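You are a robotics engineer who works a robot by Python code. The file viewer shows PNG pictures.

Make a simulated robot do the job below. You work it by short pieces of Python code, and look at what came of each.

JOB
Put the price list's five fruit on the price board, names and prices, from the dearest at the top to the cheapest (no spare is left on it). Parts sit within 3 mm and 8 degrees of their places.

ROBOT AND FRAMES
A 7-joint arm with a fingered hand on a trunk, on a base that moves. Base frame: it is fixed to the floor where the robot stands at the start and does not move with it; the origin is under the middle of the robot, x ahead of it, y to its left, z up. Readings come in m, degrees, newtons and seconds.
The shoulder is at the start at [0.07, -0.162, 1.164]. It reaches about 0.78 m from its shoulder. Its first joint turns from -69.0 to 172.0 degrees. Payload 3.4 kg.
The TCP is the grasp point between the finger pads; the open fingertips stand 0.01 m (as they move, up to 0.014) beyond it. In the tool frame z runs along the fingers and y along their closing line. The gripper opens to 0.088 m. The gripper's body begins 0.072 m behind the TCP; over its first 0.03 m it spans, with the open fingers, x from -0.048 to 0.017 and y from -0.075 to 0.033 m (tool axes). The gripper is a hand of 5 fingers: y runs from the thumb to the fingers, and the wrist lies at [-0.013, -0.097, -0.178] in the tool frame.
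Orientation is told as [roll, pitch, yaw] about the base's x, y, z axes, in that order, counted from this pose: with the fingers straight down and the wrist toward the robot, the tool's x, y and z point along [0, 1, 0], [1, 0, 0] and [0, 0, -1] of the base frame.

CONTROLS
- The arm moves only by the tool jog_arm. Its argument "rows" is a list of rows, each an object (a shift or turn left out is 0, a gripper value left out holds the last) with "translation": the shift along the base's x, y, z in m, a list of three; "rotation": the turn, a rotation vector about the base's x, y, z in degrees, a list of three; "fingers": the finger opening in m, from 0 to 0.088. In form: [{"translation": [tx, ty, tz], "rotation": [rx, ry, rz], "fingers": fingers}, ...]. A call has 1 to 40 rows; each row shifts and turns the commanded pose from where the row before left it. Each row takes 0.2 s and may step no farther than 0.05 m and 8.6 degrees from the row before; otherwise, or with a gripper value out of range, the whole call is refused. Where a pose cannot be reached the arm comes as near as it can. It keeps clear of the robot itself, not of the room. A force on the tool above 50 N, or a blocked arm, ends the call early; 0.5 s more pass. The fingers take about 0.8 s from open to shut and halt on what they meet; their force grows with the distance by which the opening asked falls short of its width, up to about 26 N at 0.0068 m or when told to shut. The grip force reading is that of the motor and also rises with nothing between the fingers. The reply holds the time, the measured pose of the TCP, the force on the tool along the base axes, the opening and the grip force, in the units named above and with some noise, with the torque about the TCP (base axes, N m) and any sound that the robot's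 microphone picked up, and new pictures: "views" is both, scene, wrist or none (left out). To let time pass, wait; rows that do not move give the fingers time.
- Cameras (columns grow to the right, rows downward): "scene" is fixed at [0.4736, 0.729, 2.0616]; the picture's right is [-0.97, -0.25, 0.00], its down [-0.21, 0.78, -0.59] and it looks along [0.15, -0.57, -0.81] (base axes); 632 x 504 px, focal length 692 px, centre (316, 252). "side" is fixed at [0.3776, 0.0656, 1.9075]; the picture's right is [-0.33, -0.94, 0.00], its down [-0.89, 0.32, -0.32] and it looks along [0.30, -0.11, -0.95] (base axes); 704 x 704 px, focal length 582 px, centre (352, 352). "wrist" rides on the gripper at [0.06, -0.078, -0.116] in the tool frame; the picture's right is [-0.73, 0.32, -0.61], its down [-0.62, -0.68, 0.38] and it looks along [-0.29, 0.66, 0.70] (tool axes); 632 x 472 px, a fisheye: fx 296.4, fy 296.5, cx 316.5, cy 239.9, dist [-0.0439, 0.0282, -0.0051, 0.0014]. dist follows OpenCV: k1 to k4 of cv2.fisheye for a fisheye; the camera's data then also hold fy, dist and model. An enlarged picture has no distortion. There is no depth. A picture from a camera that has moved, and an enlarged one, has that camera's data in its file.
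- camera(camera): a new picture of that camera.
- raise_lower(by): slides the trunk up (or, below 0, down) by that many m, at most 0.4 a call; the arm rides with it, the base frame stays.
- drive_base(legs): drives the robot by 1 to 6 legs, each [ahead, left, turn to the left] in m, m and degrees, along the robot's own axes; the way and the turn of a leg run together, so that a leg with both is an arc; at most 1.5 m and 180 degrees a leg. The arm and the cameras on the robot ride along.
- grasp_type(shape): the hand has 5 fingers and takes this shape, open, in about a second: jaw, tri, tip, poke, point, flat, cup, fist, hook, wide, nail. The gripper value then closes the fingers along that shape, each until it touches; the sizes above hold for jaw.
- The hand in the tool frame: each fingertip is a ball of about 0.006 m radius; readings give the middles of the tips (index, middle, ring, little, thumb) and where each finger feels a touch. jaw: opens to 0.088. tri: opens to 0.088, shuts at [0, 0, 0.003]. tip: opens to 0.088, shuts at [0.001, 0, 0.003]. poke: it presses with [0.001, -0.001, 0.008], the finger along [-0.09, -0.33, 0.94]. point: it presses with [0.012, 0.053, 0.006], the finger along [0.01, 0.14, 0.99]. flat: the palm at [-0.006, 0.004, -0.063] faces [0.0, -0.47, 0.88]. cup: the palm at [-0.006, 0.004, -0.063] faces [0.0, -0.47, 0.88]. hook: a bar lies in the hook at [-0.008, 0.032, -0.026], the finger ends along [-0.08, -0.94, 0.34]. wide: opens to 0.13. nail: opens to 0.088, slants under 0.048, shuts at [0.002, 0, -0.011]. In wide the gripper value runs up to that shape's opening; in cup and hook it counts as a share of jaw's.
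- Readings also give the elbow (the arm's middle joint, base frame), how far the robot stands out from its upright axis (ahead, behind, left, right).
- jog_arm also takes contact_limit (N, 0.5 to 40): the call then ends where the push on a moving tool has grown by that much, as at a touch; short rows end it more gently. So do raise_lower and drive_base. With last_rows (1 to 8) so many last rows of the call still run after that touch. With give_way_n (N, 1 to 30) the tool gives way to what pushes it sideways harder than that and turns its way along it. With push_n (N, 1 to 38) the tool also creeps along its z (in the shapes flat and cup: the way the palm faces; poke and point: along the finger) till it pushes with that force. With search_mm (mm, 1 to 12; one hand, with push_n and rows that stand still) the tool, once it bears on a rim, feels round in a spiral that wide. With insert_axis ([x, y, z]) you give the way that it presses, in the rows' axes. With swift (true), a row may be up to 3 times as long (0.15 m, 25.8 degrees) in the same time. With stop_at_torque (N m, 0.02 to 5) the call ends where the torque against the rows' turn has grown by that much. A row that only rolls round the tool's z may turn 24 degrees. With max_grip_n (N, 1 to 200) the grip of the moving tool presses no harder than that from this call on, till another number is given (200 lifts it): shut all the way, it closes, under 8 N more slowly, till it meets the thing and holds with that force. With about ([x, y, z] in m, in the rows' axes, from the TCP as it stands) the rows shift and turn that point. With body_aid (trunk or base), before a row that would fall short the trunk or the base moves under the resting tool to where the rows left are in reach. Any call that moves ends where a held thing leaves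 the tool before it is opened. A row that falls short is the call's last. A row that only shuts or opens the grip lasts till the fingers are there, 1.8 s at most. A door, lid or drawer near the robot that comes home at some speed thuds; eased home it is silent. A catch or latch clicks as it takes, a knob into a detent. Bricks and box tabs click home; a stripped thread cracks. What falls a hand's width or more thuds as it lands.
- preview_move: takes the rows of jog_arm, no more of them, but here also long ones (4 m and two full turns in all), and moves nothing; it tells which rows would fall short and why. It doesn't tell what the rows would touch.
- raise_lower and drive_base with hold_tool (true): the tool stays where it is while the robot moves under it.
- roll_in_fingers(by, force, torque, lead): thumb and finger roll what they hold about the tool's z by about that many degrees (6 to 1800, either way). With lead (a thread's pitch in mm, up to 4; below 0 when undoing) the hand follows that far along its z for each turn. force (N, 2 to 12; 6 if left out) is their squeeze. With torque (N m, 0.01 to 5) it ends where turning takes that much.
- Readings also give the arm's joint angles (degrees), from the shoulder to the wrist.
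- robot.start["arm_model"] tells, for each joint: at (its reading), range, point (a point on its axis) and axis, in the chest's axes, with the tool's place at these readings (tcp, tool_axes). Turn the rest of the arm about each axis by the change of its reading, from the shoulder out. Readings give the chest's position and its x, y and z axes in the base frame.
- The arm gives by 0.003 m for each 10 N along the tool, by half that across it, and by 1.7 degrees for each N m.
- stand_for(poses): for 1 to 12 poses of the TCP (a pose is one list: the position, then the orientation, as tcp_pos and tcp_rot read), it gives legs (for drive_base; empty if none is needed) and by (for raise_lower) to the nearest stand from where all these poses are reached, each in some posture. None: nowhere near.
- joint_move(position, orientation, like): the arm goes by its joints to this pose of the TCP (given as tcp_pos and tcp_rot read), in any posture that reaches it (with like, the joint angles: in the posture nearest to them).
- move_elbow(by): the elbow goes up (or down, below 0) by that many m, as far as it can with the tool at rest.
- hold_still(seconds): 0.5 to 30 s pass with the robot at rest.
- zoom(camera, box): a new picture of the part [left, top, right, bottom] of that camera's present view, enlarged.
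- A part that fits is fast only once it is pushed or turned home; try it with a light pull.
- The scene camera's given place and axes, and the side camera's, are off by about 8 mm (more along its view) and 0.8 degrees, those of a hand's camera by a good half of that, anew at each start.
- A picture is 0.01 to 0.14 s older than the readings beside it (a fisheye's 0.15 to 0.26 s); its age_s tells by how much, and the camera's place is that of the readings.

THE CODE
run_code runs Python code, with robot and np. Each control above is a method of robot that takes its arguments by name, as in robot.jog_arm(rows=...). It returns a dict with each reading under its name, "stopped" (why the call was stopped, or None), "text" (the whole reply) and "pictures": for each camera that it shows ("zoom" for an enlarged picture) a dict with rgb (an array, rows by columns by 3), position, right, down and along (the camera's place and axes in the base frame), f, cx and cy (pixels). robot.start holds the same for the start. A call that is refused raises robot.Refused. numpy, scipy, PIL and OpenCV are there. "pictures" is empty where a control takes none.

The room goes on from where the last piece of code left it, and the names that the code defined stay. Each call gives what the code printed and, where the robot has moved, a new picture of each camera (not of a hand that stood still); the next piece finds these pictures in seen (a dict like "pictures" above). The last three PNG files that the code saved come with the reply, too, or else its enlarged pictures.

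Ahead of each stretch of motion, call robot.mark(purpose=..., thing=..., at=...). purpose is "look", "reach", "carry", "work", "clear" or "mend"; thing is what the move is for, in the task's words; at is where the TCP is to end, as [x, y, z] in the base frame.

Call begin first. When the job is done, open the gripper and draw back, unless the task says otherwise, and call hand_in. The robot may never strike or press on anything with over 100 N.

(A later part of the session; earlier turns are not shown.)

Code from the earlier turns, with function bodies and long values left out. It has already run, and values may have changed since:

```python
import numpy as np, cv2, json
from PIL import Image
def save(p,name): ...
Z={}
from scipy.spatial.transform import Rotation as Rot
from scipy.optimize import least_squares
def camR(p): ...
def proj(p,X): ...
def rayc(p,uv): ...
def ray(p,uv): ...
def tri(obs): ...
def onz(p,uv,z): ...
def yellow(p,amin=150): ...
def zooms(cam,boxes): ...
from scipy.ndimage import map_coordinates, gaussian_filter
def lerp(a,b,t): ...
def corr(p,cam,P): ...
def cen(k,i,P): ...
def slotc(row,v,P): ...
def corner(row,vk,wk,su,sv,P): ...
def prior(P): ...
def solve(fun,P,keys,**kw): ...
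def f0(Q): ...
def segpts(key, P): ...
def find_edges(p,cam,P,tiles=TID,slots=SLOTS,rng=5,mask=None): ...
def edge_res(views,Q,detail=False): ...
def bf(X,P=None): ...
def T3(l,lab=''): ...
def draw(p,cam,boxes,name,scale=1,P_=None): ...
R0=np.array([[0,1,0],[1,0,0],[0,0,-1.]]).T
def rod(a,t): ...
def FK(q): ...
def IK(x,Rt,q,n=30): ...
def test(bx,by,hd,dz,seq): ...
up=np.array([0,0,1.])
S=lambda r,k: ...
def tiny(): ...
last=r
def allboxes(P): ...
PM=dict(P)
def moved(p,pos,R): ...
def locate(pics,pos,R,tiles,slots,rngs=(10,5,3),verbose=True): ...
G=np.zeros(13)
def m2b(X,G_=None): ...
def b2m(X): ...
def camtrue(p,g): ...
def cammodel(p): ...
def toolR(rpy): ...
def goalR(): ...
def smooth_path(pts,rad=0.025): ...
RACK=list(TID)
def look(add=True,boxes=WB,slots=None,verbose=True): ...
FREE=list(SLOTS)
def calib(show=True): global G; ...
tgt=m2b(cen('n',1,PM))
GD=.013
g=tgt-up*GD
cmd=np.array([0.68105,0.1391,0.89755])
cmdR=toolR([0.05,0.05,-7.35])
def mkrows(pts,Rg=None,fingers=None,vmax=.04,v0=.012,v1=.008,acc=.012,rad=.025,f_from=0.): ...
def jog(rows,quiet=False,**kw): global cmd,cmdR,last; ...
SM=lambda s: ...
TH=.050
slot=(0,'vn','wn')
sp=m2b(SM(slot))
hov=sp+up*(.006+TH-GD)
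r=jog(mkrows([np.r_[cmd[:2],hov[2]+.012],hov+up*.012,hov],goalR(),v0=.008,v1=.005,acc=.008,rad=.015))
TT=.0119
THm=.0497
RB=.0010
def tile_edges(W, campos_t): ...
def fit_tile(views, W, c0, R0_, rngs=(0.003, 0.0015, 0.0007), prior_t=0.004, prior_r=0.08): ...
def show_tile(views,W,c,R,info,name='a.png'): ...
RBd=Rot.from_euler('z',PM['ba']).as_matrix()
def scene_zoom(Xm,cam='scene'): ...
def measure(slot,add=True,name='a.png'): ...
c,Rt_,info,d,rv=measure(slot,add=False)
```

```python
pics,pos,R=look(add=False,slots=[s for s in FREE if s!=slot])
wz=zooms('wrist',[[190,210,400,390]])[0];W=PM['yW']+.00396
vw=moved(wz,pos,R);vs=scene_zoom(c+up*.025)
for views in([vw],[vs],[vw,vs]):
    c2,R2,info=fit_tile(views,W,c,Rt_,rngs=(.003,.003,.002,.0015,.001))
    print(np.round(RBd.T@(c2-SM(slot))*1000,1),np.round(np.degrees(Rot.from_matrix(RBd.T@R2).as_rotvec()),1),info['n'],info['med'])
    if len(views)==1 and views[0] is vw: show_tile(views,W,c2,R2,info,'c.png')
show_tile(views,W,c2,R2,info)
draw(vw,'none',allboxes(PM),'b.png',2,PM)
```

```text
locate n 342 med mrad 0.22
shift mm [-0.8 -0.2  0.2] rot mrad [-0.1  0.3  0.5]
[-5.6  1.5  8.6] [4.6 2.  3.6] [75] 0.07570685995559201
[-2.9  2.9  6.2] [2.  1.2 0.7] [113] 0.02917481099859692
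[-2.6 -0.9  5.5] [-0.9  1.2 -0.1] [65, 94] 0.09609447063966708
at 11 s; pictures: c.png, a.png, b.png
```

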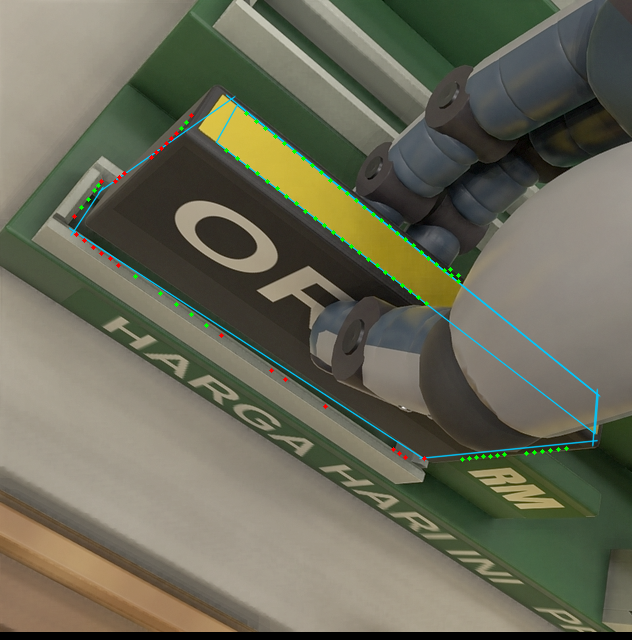

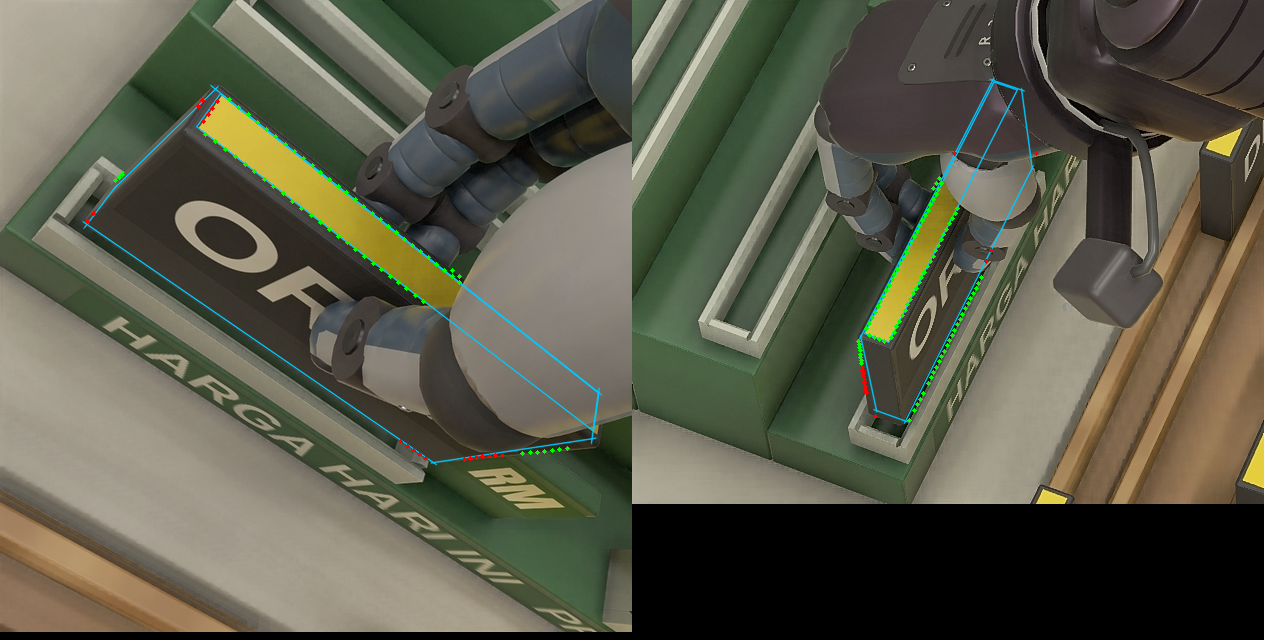

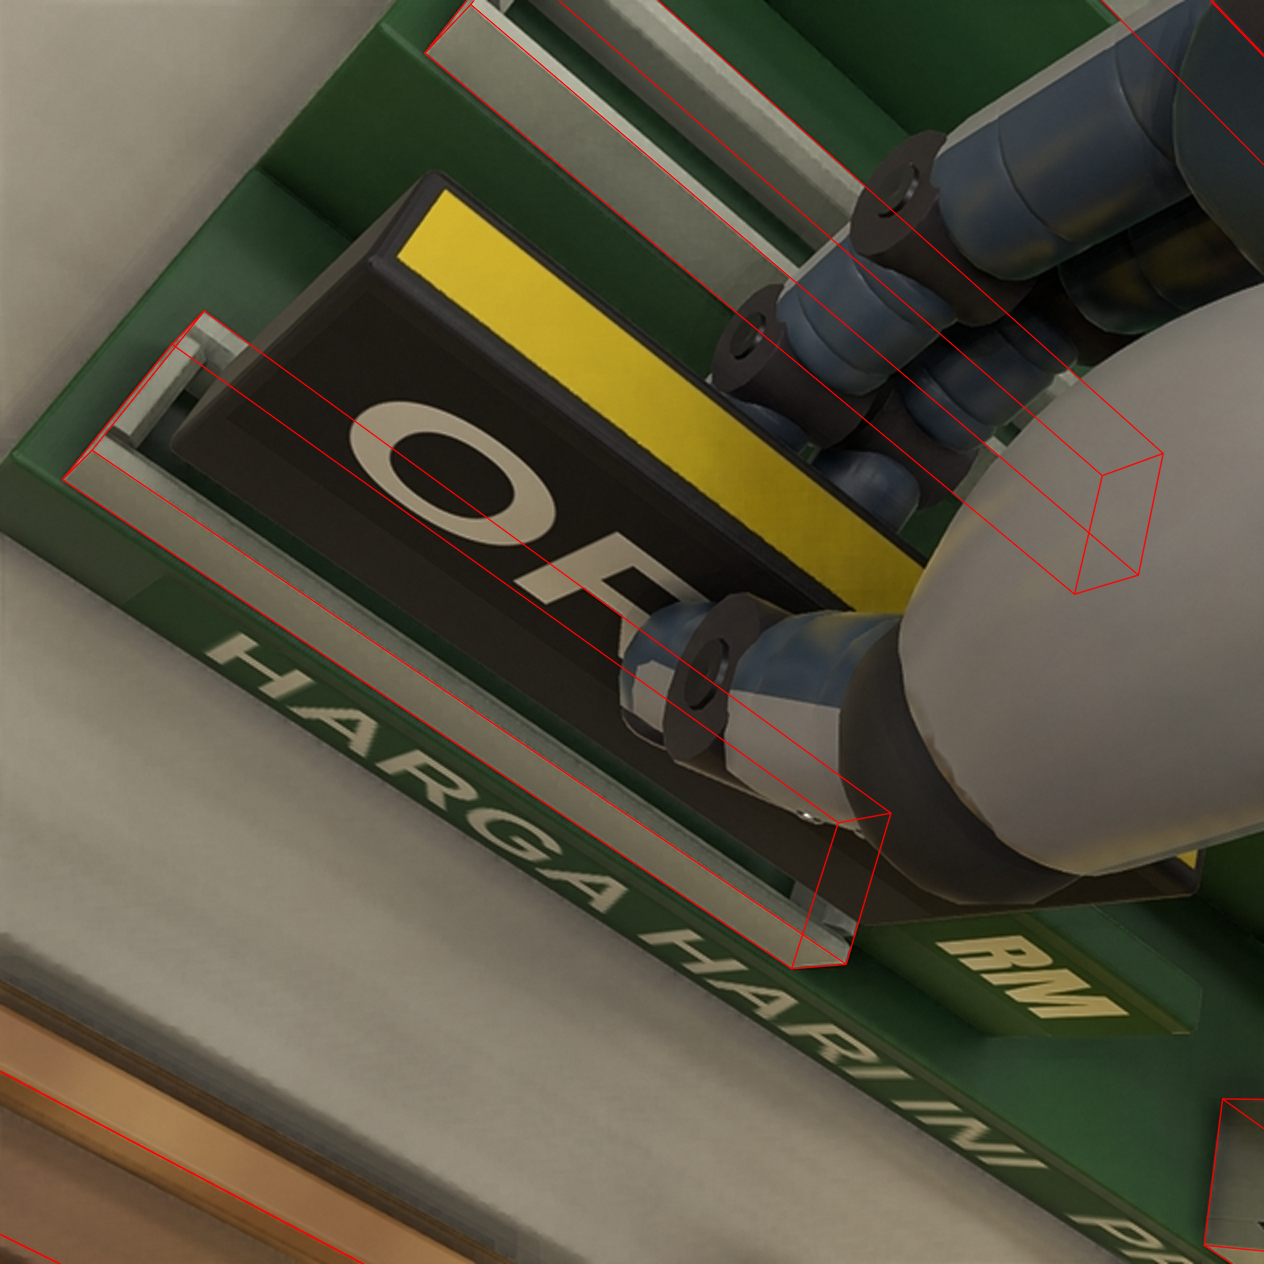

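```python
Ub=Rot.from_euler('z',PM['ba']+G[5]).as_matrix()
corrn=Ub@np.array([.0025,-.0006,0])
rows=[dict(translation=list(map(float,corrn-up*.002)))]+[dict(translation=[0,0,-.004])]*3+[dict(translation=[0,0,-.002])]*2
r=jog(rows,contact_limit=4);print(r['text'])
c,Rt_,info,d,rv=measure(slot,add=False)
```

```text
t 12.9 pos [0.7468, 0.1326, 0.918] err [0. 0. 0.] rot [0.1, 0.1, -7.2] F [-1.0, 2.4, 0.8] w 0.0066 g 12.7 stop stopped in row 5: the force on the tool changed by as much as was asked; the commanded pose now lies on the row's line, as far along as the tool got []
t: 12.9
tcp_pos: [0.7468, 0.1326, 0.918]
tcp_rot: [0.1, 0.1, -7.2]
ft_force: [-1.0, 2.4, 0.8]
torque: [0.02, 0.04, 0.0]
gripper_width: 0.0066
grip_force: 12.7
shape: tri
fingertips: [[0.0074, 0.0075, 0.0028], [-0.0073, 0.0092, 0.003], [-0.021, -0.0041, -0.0547], [-0.0306, -0.0047, -0.0589], [-0.0003, -0.0112, 0.0022]]
touch: [[0.0071, 0.0047, 0.003], [-0.0071, 0.0047, 0.002], -, -, [0.0014, -0.0067, 0.0021]]
joint angles: [108.0, 43.8, -127.9, 116.9, -130.2, 66.5, -73.8]
elbow: [0.5822, -0.0912, 1.22]
joints allow a turn about the tool's z of: [80.0, -50.0]
trunk travel left (down, up): [-0.649, 0.291]
robot x, y, heading: [0.2142, 0.2005, 12.2]
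stands out: [0.549, 0.261, 0.261, 0.434]
chest position: [0.2147, 0.1979, 1.1622]
chest axes: [[0.9781, 0.2082, -0.0006], [-0.2082, 0.9781, 0.001], [0.0008, -0.0008, 1.0]]
stopped in row 5: the force on the tool changed by as much as was asked; the commanded pose now lies on the row's line, as far along as the tool got
locate n 326 med mrad 0.22
shift mm [ 0.1 -0.3  0.5] rot mrad [1.6 0.8 1.1]
tile bottom vs slot (u,v,z) mm [-1.1  0.6 -2. ] tilt deg (about u,v,z) [-0.2  3.   0.7] vs expected [-1.3 -0.4  0.7] n [78, 109] med 0.08 sd [0.2 0.2 0.3 4.4 3.3 3.3]
at 13 s; pictures: scene, wrist, side, a.png
```

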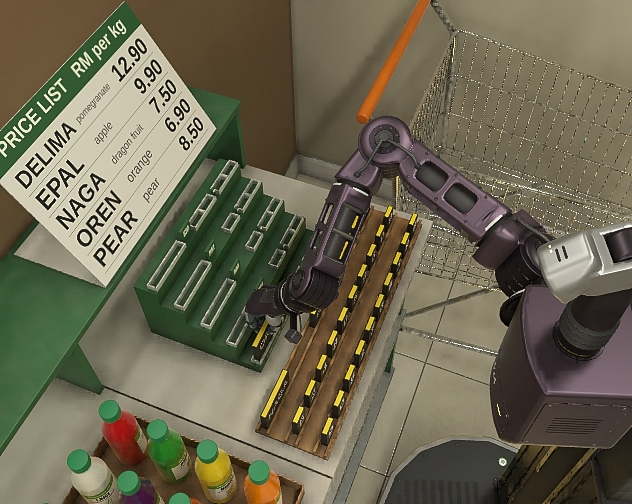

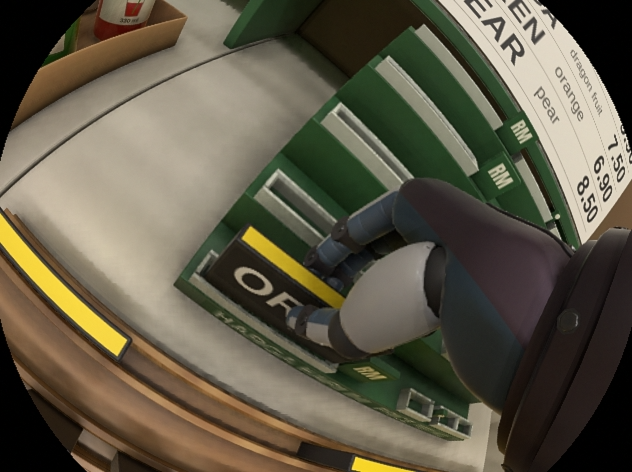

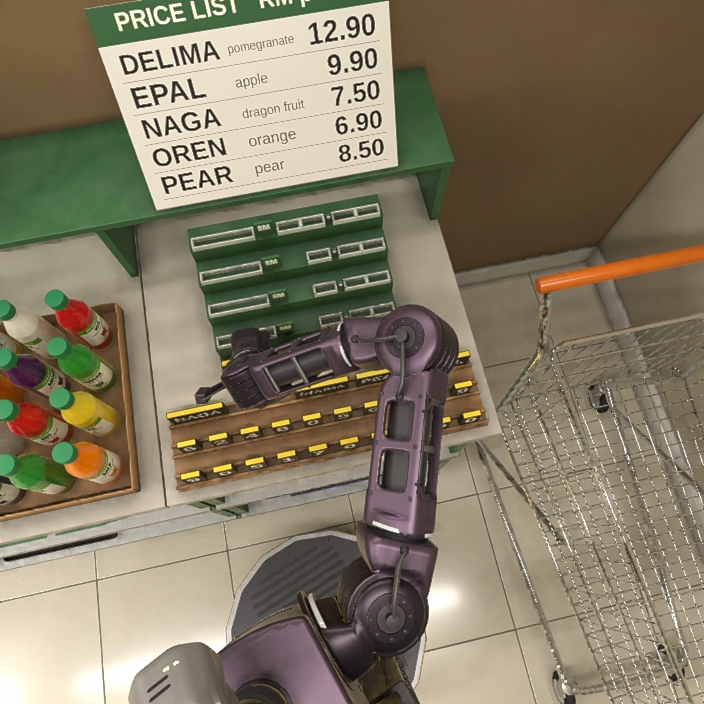

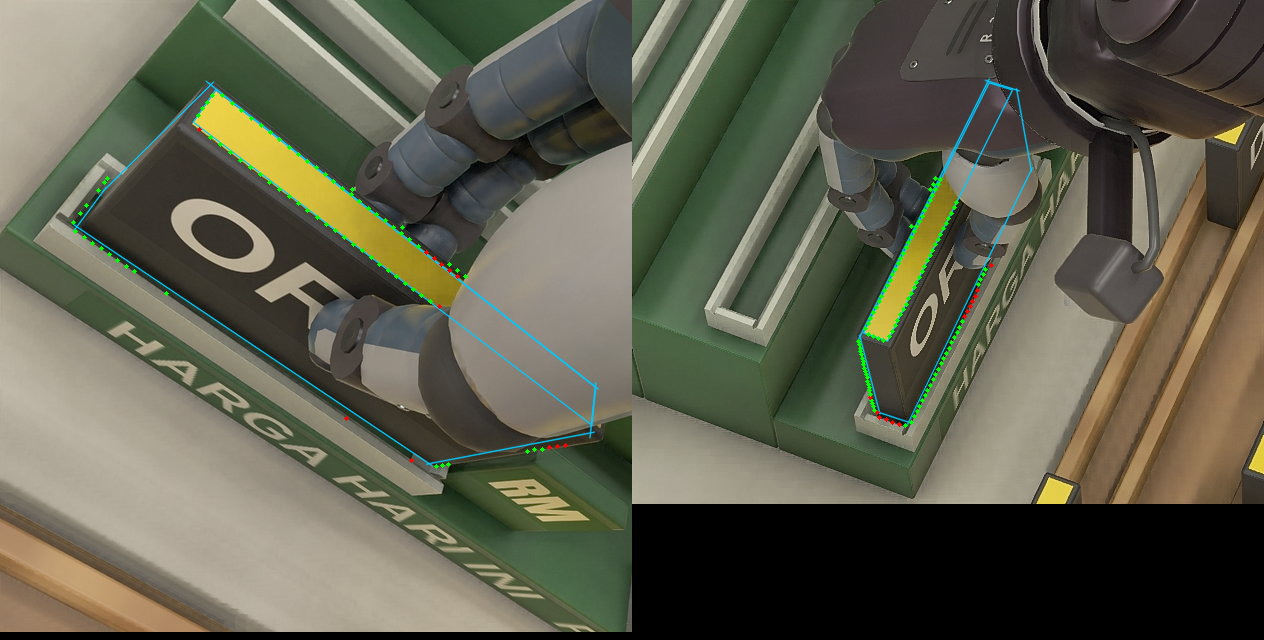

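```python
a=zooms('wrist',[[185,215,275,305]])[0];b=zooms('wrist',[[315,310,405,400]])[0];cz=scene_zoom(c+up*.01)
gm=lambda im:np.clip(255*(im/255.)**.6,0,255).astype(np.uint8)
Image.fromarray(np.hstack([gm(a['rgb']),gm(b['rgb'])])).save('a.png');Image.fromarray(cv2.resize(gm(cz['rgb']),None,fx=2,fy=2,interpolation=cv2.INTER_CUBIC)).save('b.png')
```

```text
at 13 s; pictures: a.png, b.png
```

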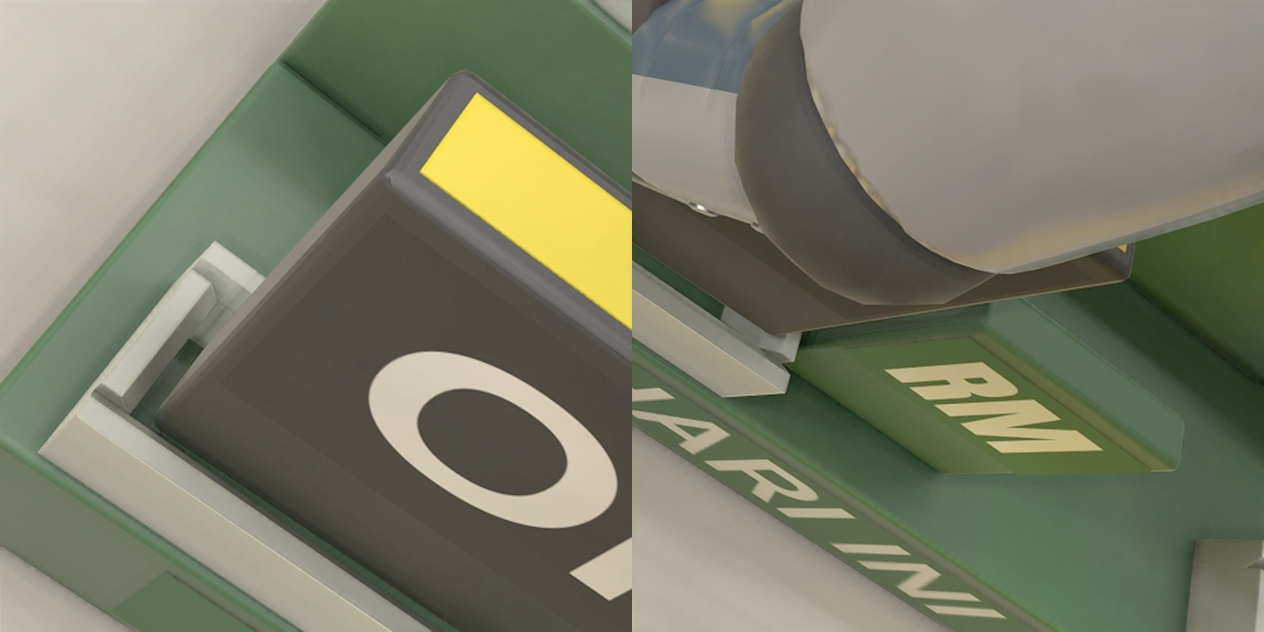

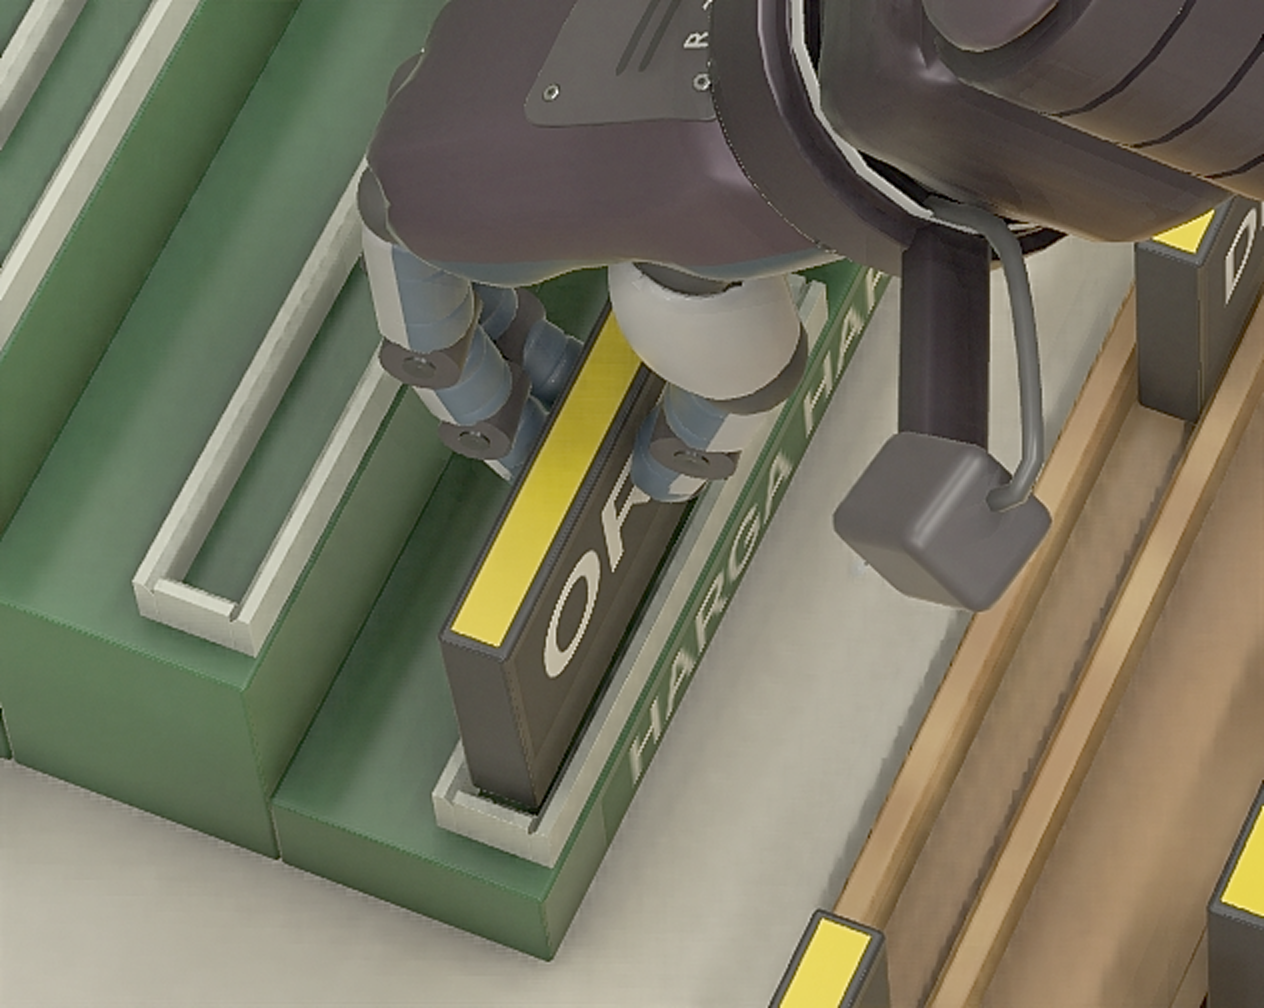

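```python
pics,pos,R=look(add=False,slots=[s for s in FREE if s!=slot])
va,vb=moved(a,pos,R),moved(b,pos,R);yw=PM['yW']/2;yd=PM['yd']/2;e=.0004
pts=[(va,(yd,yw,THm),(476,93)),(va,(-yd,yw,THm),(420,172)),(vb,(-yd,-yw,THm),(494,252)),(va,(-TT/2+e,W/2-e,e),(156,424)),(vb,(-TT/2+e,-W/2+e,e),(147,334)),
(cz,(yd,yw,THm),(451/2,630/2)),(cz,(-yd,yw,THm),(499/2,646/2)),(cz,(-TT/2+e,W/2-e,e),(539/2,814/2)),(cz,(TT/2-e,W/2-e,e),(472/2,793/2))]
def f(x):
    Rr=RBd@Rot.from_rotvec(x[3:]).as_matrix();cc=SM(slot)+RBd@x[:3]
    return np.concatenate([np.cross(ray(q,uv)[0],cc+Rr@X-q['position'])*1000 for q,X,uv in pts])
s=least_squares(f,np.zeros(6),x_scale=1e-3);print(s.x[:3]*1000,np.degrees(s.x[3:]),np.round(np.linalg.norm(s.fun.reshape(-1,3),axis=1),2))
for i in (0,1):
    X,e_=tri([(va,pts[i][2]),(cz,pts[5+i][2])]);print(RBd.T@(X-SM(slot))*1000,np.array(e_)*1000)
print(yw,THm, 'tcp',RBd.T@(b2m(last['tcp_pos'])-SM(slot))*1000)
```

```text
locate n 326 med mrad 0.22
shift mm [ 0.1 -0.3  0.5] rot mrad [1.6 0.8 1.1]
[-0.00878334 -0.62885142 -1.59076398] [-1.55096441  1.67082733  0.44640083] [0.12 0.1  0.6  0.68 0.33 0.21 0.29 0.92 1.22]
[ 5.13065024 48.14968641 46.62564484] [0.06812333 0.06812333]
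[-2.8713636  48.07556871 46.87968458] [0.12306256 0.12306256]
0.047588428789774304 0.0497 tcp [ 0.73571362  0.89838233 33.96940635]
at 13 s; pictures: 142_zoom.png, 143_zoom.png, 144_zoom.png
```

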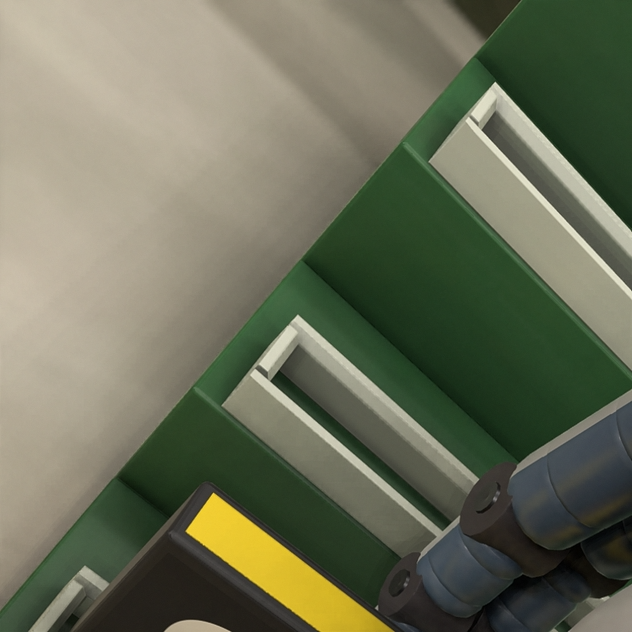

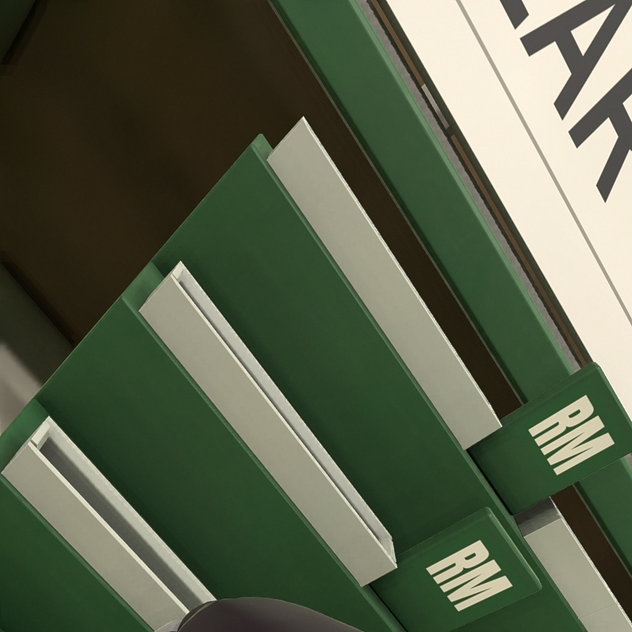

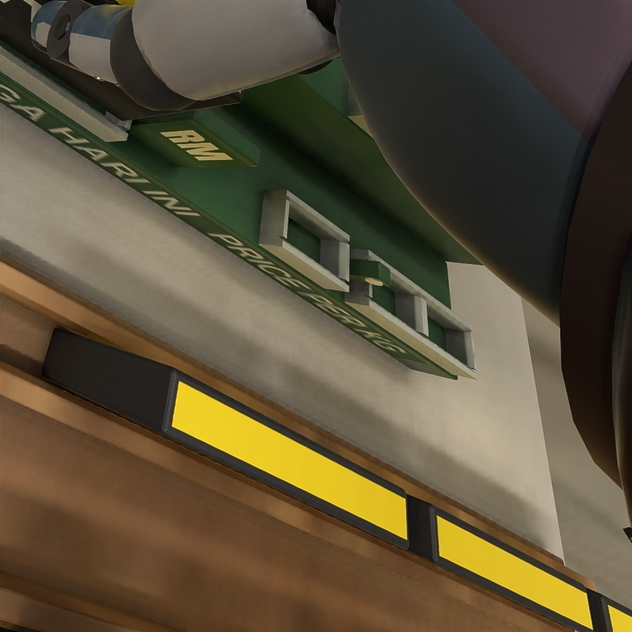

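```python
def f(x):
    Rr=RBd@Rot.from_rotvec(x[3:6]).as_matrix();cc=SM(slot)+RBd@x[:3]
    return np.concatenate([np.cross(ray(q,uv)[0],cc+Rr@(np.array(X)+up*x[6]*(X[2]>.01)+np.array([0,np.sign(X[1])*x[7],0])*(X[2]<.01))-q['position'])*1000 for q,X,uv in pts])
s=least_squares(f,np.zeros(8),x_scale=1e-3);print(s.x[:3]*1000,np.degrees(s.x[3:6]),s.x[6:]*1000,np.round(np.linalg.norm(s.fun.reshape(-1,3),axis=1),2))
q=scene_zoom(cen('m',0,PM)-up*.02)
q2=corr(zooms('side',[[160,420,230,490]])[0],'side',PM)
im=cv2.resize(gm(q['rgb']),None,fx=3,fy=3,interpolation=cv2.INTER_CUBIC)
for k,i in [('m',0),('f',0),('n',0)]:
    w=(PM['yW'] if k=='n' else PM['yw'])/2+.00198
    for hh,col in((0,(255,0,0)),(.046,(0,255,0)),(.048,(0,0,255)),(.050,(255,0,0))):
        for su in(1,-1):
            uv=proj(q,cen(k,i,PM)+RBd@[su*TT/2,w,-hh])[0]*3;cv2.circle(im,(int(uv[0]),int(uv[1])),2,col,-1)
Image.fromarray(im[400:1300,400:1700]).save('a.png')
```

```text
[ 0.82520271 -1.59380542 -3.82286479] [-2.22881434  0.76387471  0.3317751 ] [2.39970833 0.57087484] [0.17 0.17 0.34 0.72 0.26 0.06 0.21 0.46 0.53]
at 13 s; pictures: a.png
```

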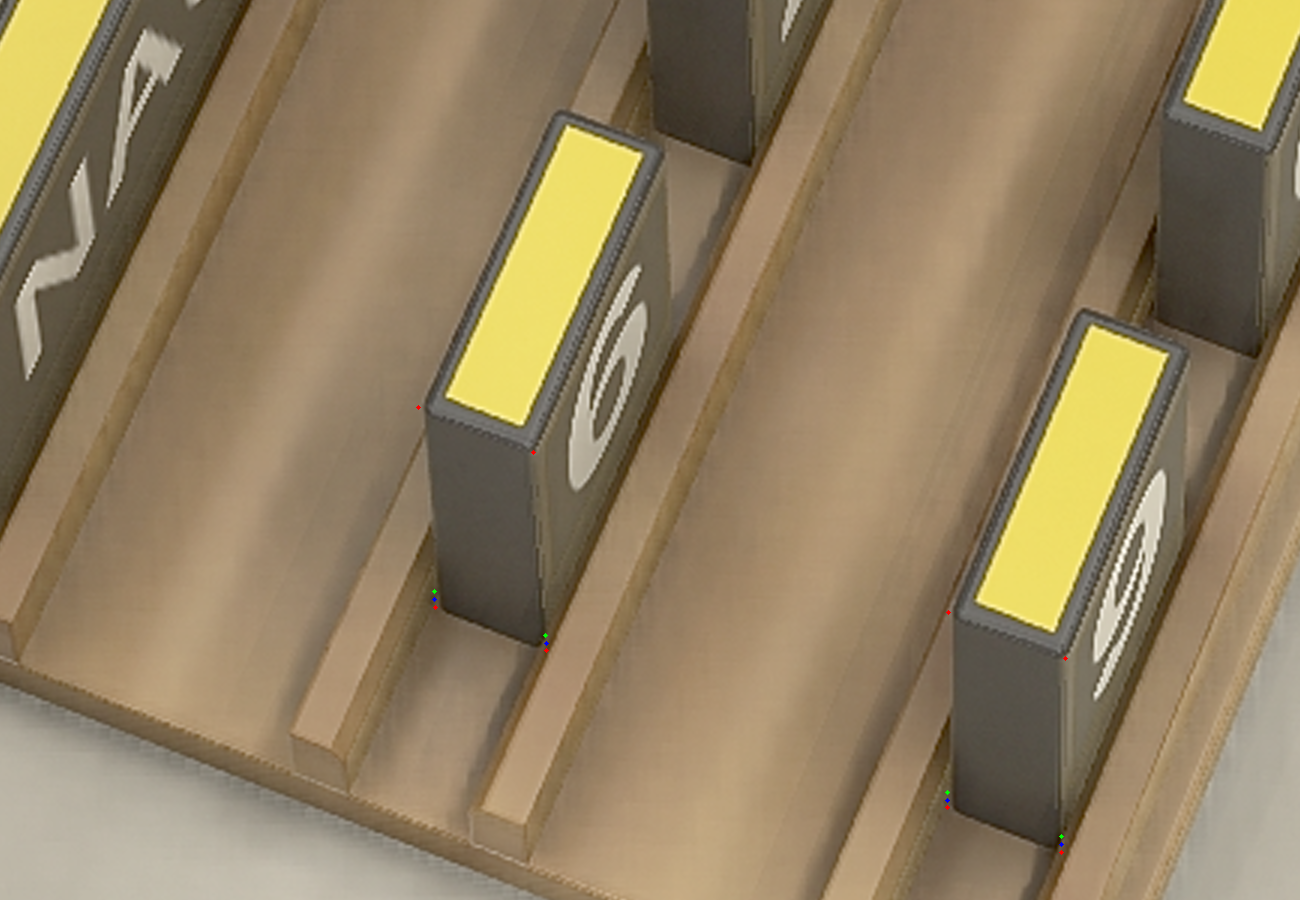

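```python
THm=.0516;TH=.052;RB=.0012
rows=[dict(translation=list(map(float,Ub@np.array([-.0003,.0013,-.001]))))]+[dict(translation=[0,0,-.003])]*2+[dict(translation=[0,0,-.001])]
r=jog(rows,contact_limit=5);print(r['text'])
c,Rt_,info,d,rv=measure(slot,add=False)
```

```text
t 14.3 pos [0.7477, 0.1342, 0.9155] err [0. 0. 0.] rot [0.1, 0.0, -7.2] F [0.6, 2.9, 1.6] w 0.0065 g 11.9 stop stopped in row 4: the force on the tool changed by as much as was asked; the commanded pose now lies on the row's line, as far along as the tool got []
t: 14.3
tcp_pos: [0.7477, 0.1342, 0.9155]
tcp_rot: [0.1, 0.0, -7.2]
ft_force: [0.6, 2.9, 1.6]
torque: [0.0, 0.02, -0.01]
gripper_width: 0.0065
grip_force: 11.9
shape: tri
fingertips: [[0.0074, 0.0075, 0.0028], [-0.0073, 0.0092, 0.003], [-0.021, -0.0041, -0.0547], [-0.0306, -0.0047, -0.0589], [0.0008, -0.0108, 0.0018]]
touch: [[0.007, 0.0039, 0.0018], [-0.0063, 0.0044, 0.0029], -, -, [0.0015, -0.0072, 0.0013]]
joint angles: [107.3, 43.5, -127.7, 116.7, -130.7, 66.7, -73.3]
elbow: [0.5848, -0.0862, 1.2158]
joints allow a turn about the tool's z of: [80.0, -50.0]
trunk travel left (down, up): [-0.649, 0.291]
robot x, y, heading: [0.2143, 0.2005, 12.2]
stands out: [0.549, 0.261, 0.261, 0.432]
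chest position: [0.2148, 0.1979, 1.1621]
chest axes: [[0.9781, 0.2081, -0.0007], [-0.2081, 0.9781, 0.0009], [0.0009, -0.0007, 1.0]]
stopped in row 4: the force on the tool changed by as much as was asked; the commanded pose now lies on the row's line, as far along as the tool got
locate n 312 med mrad 0.2
shift mm [-0.9  0.2  0.6] rot mrad [0.2 0.7 0.7]
tile bottom vs slot (u,v,z) mm [ 0.4 -1.3 -5.5] tilt deg (about u,v,z) [-5.   0.2  0. ] vs expected [-0.6 -3.9  1.6] n [96, 104] med 0.05 sd [0.1 0.2 0.2 5.8 2.5 3.1]
at 14 s; pictures: scene, wrist, side, a.png
```

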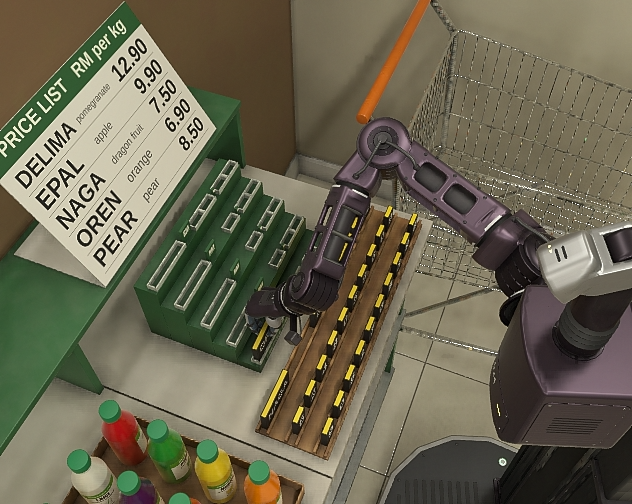

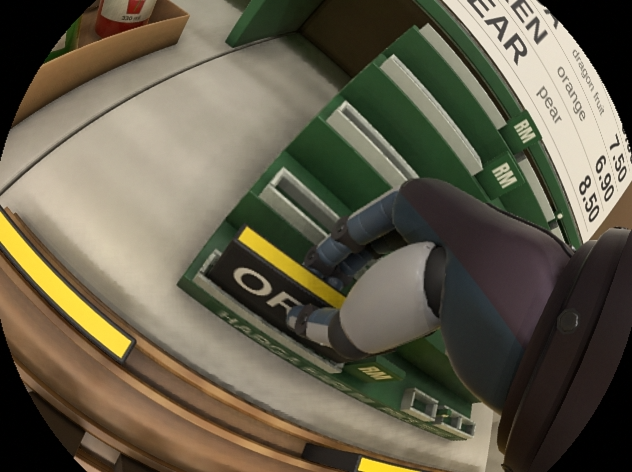

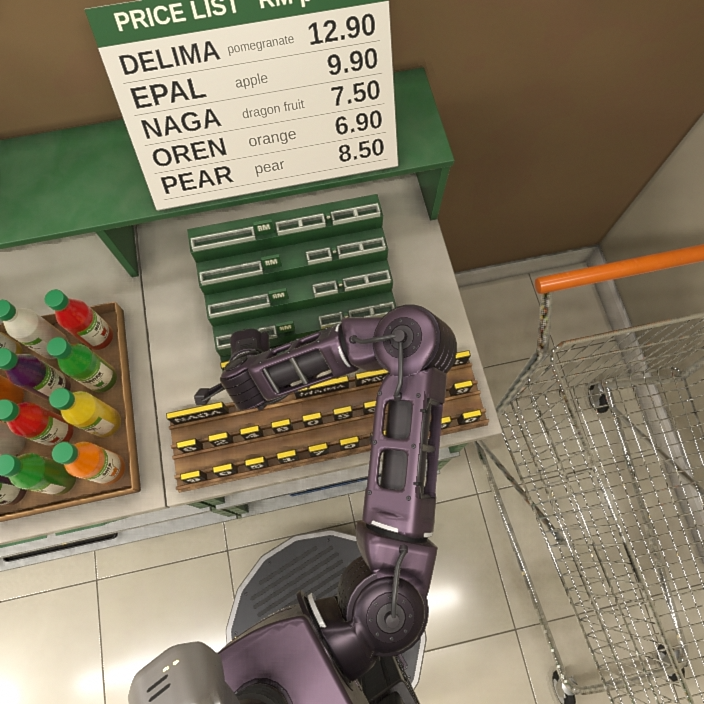

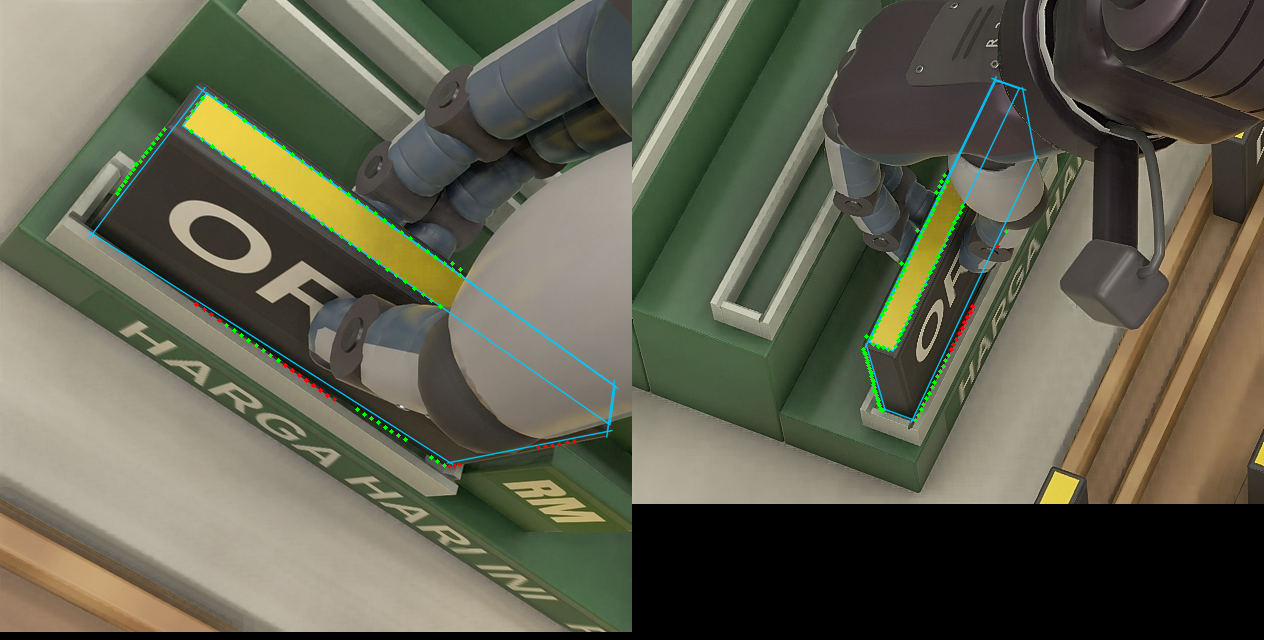

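```python
robot.mark(purpose='mend',thing='name plate OREN caught on the rim',at=[0.7475,0.132,0.912])
def row(t,r=(0,0,0),**k): return dict(translation=list(map(float,Ub@np.array(t)/1000)),rotation=list(map(float,Ub@np.array(r,float))),**k)
r=jog([row((-.3,1.0,2.0)),row((0,0,0)),row((0,0,0))]);print(r['chest position'],r['chest axes'][2],r['joint angles'])
c,Rt_,info,d,rv=measure(slot,add=False)
```

```text
t 15.0 pos [0.747, 0.1346, 0.9161] err [-0.5 -0.6 -1.4] rot [0.0, 0.1, -7.3] F [0.1, 1.0, 0.7] w 0.0066 g 11.9 stop None []
[0.2151, 0.1975, 1.1622] [0.0011, -0.0011, 1.0] [107.4, 43.4, -127.7, 116.8, -130.5, 66.9, -73.3]
locate n 316 med mrad 0.21
shift mm [0.1 0.9 0.3] rot mrad [ 0.5  0.6 -0.4]
tile bottom vs slot (u,v,z) mm [ 0.3 -1.6 -5.1] tilt deg (about u,v,z) [-4.4  0.1  0.2] vs expected [ 0.1 -4.5  1.4] n [97, 112] med 0.04 sd [0.1 0.1 0.2 4.9 2.4 2.6]
at 15 s; pictures: scene, wrist, side, a.png
```

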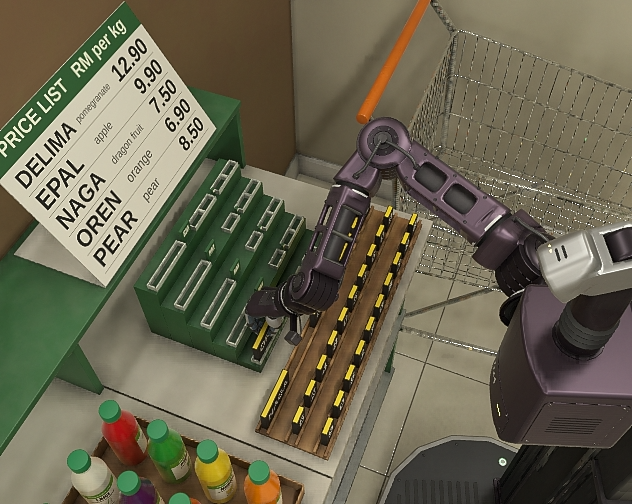

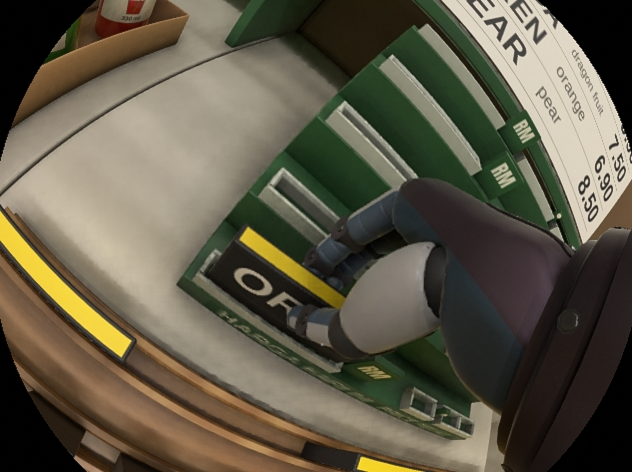

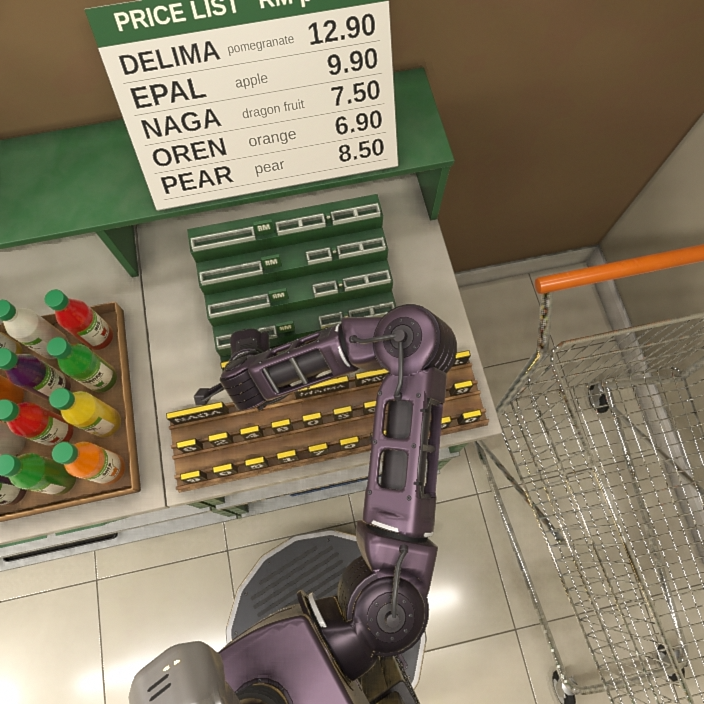

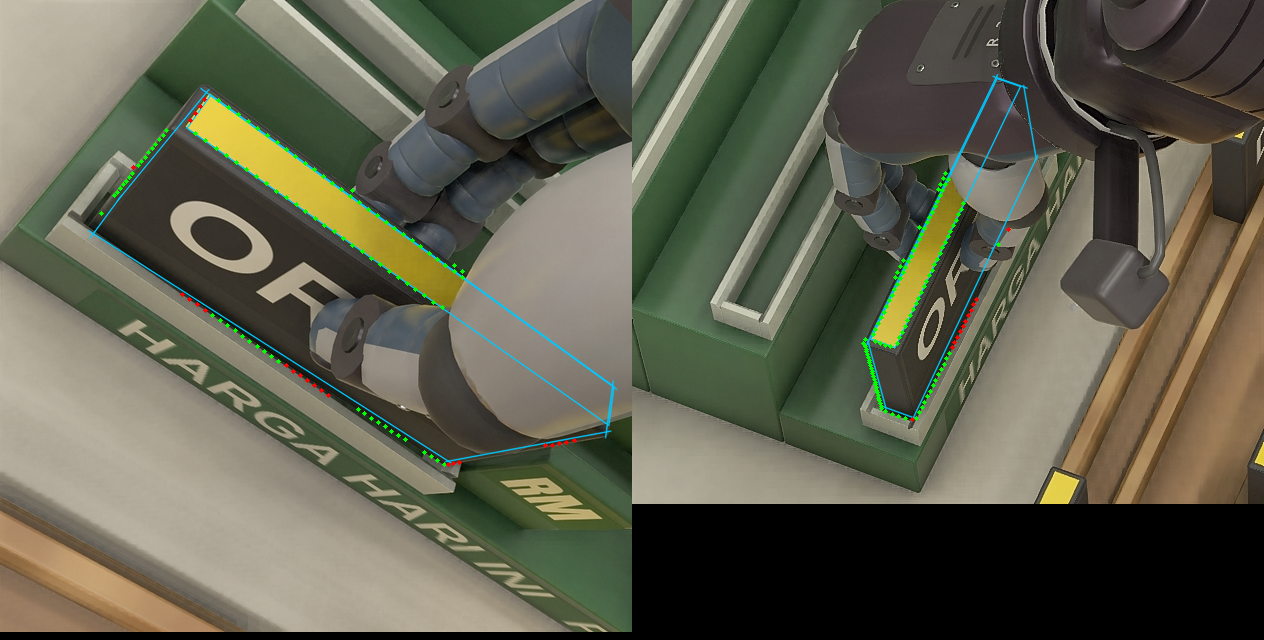

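```python
r=jog([row((-.2,1.8,1.0)),row((0,0,0))]+[row((0,-1.3,-1.2),(2,0,0))]*2+[row((0,0,0))],contact_limit=6);print(r['chest position'],r['chest axes'][2],r['joint angles'])
c,Rt_,info,d,rv=measure(slot,add=False)
```

```text
t 16.3 pos [0.747, 0.1323, 0.9133] err [-0.2 -2.2 -2.8] rot [4.2, -0.1, -7.0] F [-1.2, -0.3, -0.2] w 0.0065 g 12.5 stop None []
[0.2149, 0.1961, 1.1621] [0.0012, -0.0015, 1.0] [106.7, 46.6, -127.1, 118.0, -133.3, 63.8, -72.2]
locate n 304 med mrad 0.19
shift mm [-1.4  2.1  0.3] rot mrad [-7.9  2.8  4.1]
tile bottom vs slot (u,v,z) mm [ 0.6 -0.6 -6.7] tilt deg (about u,v,z) [ 0.4 -0.3  0.4] vs expected [ 0.  -4.   2.5] n [130, 102] med 0.05 sd [0.1 0.1 0.2 4.5 2.1 2.6]
at 16 s; pictures: scene, wrist, side, a.png
```

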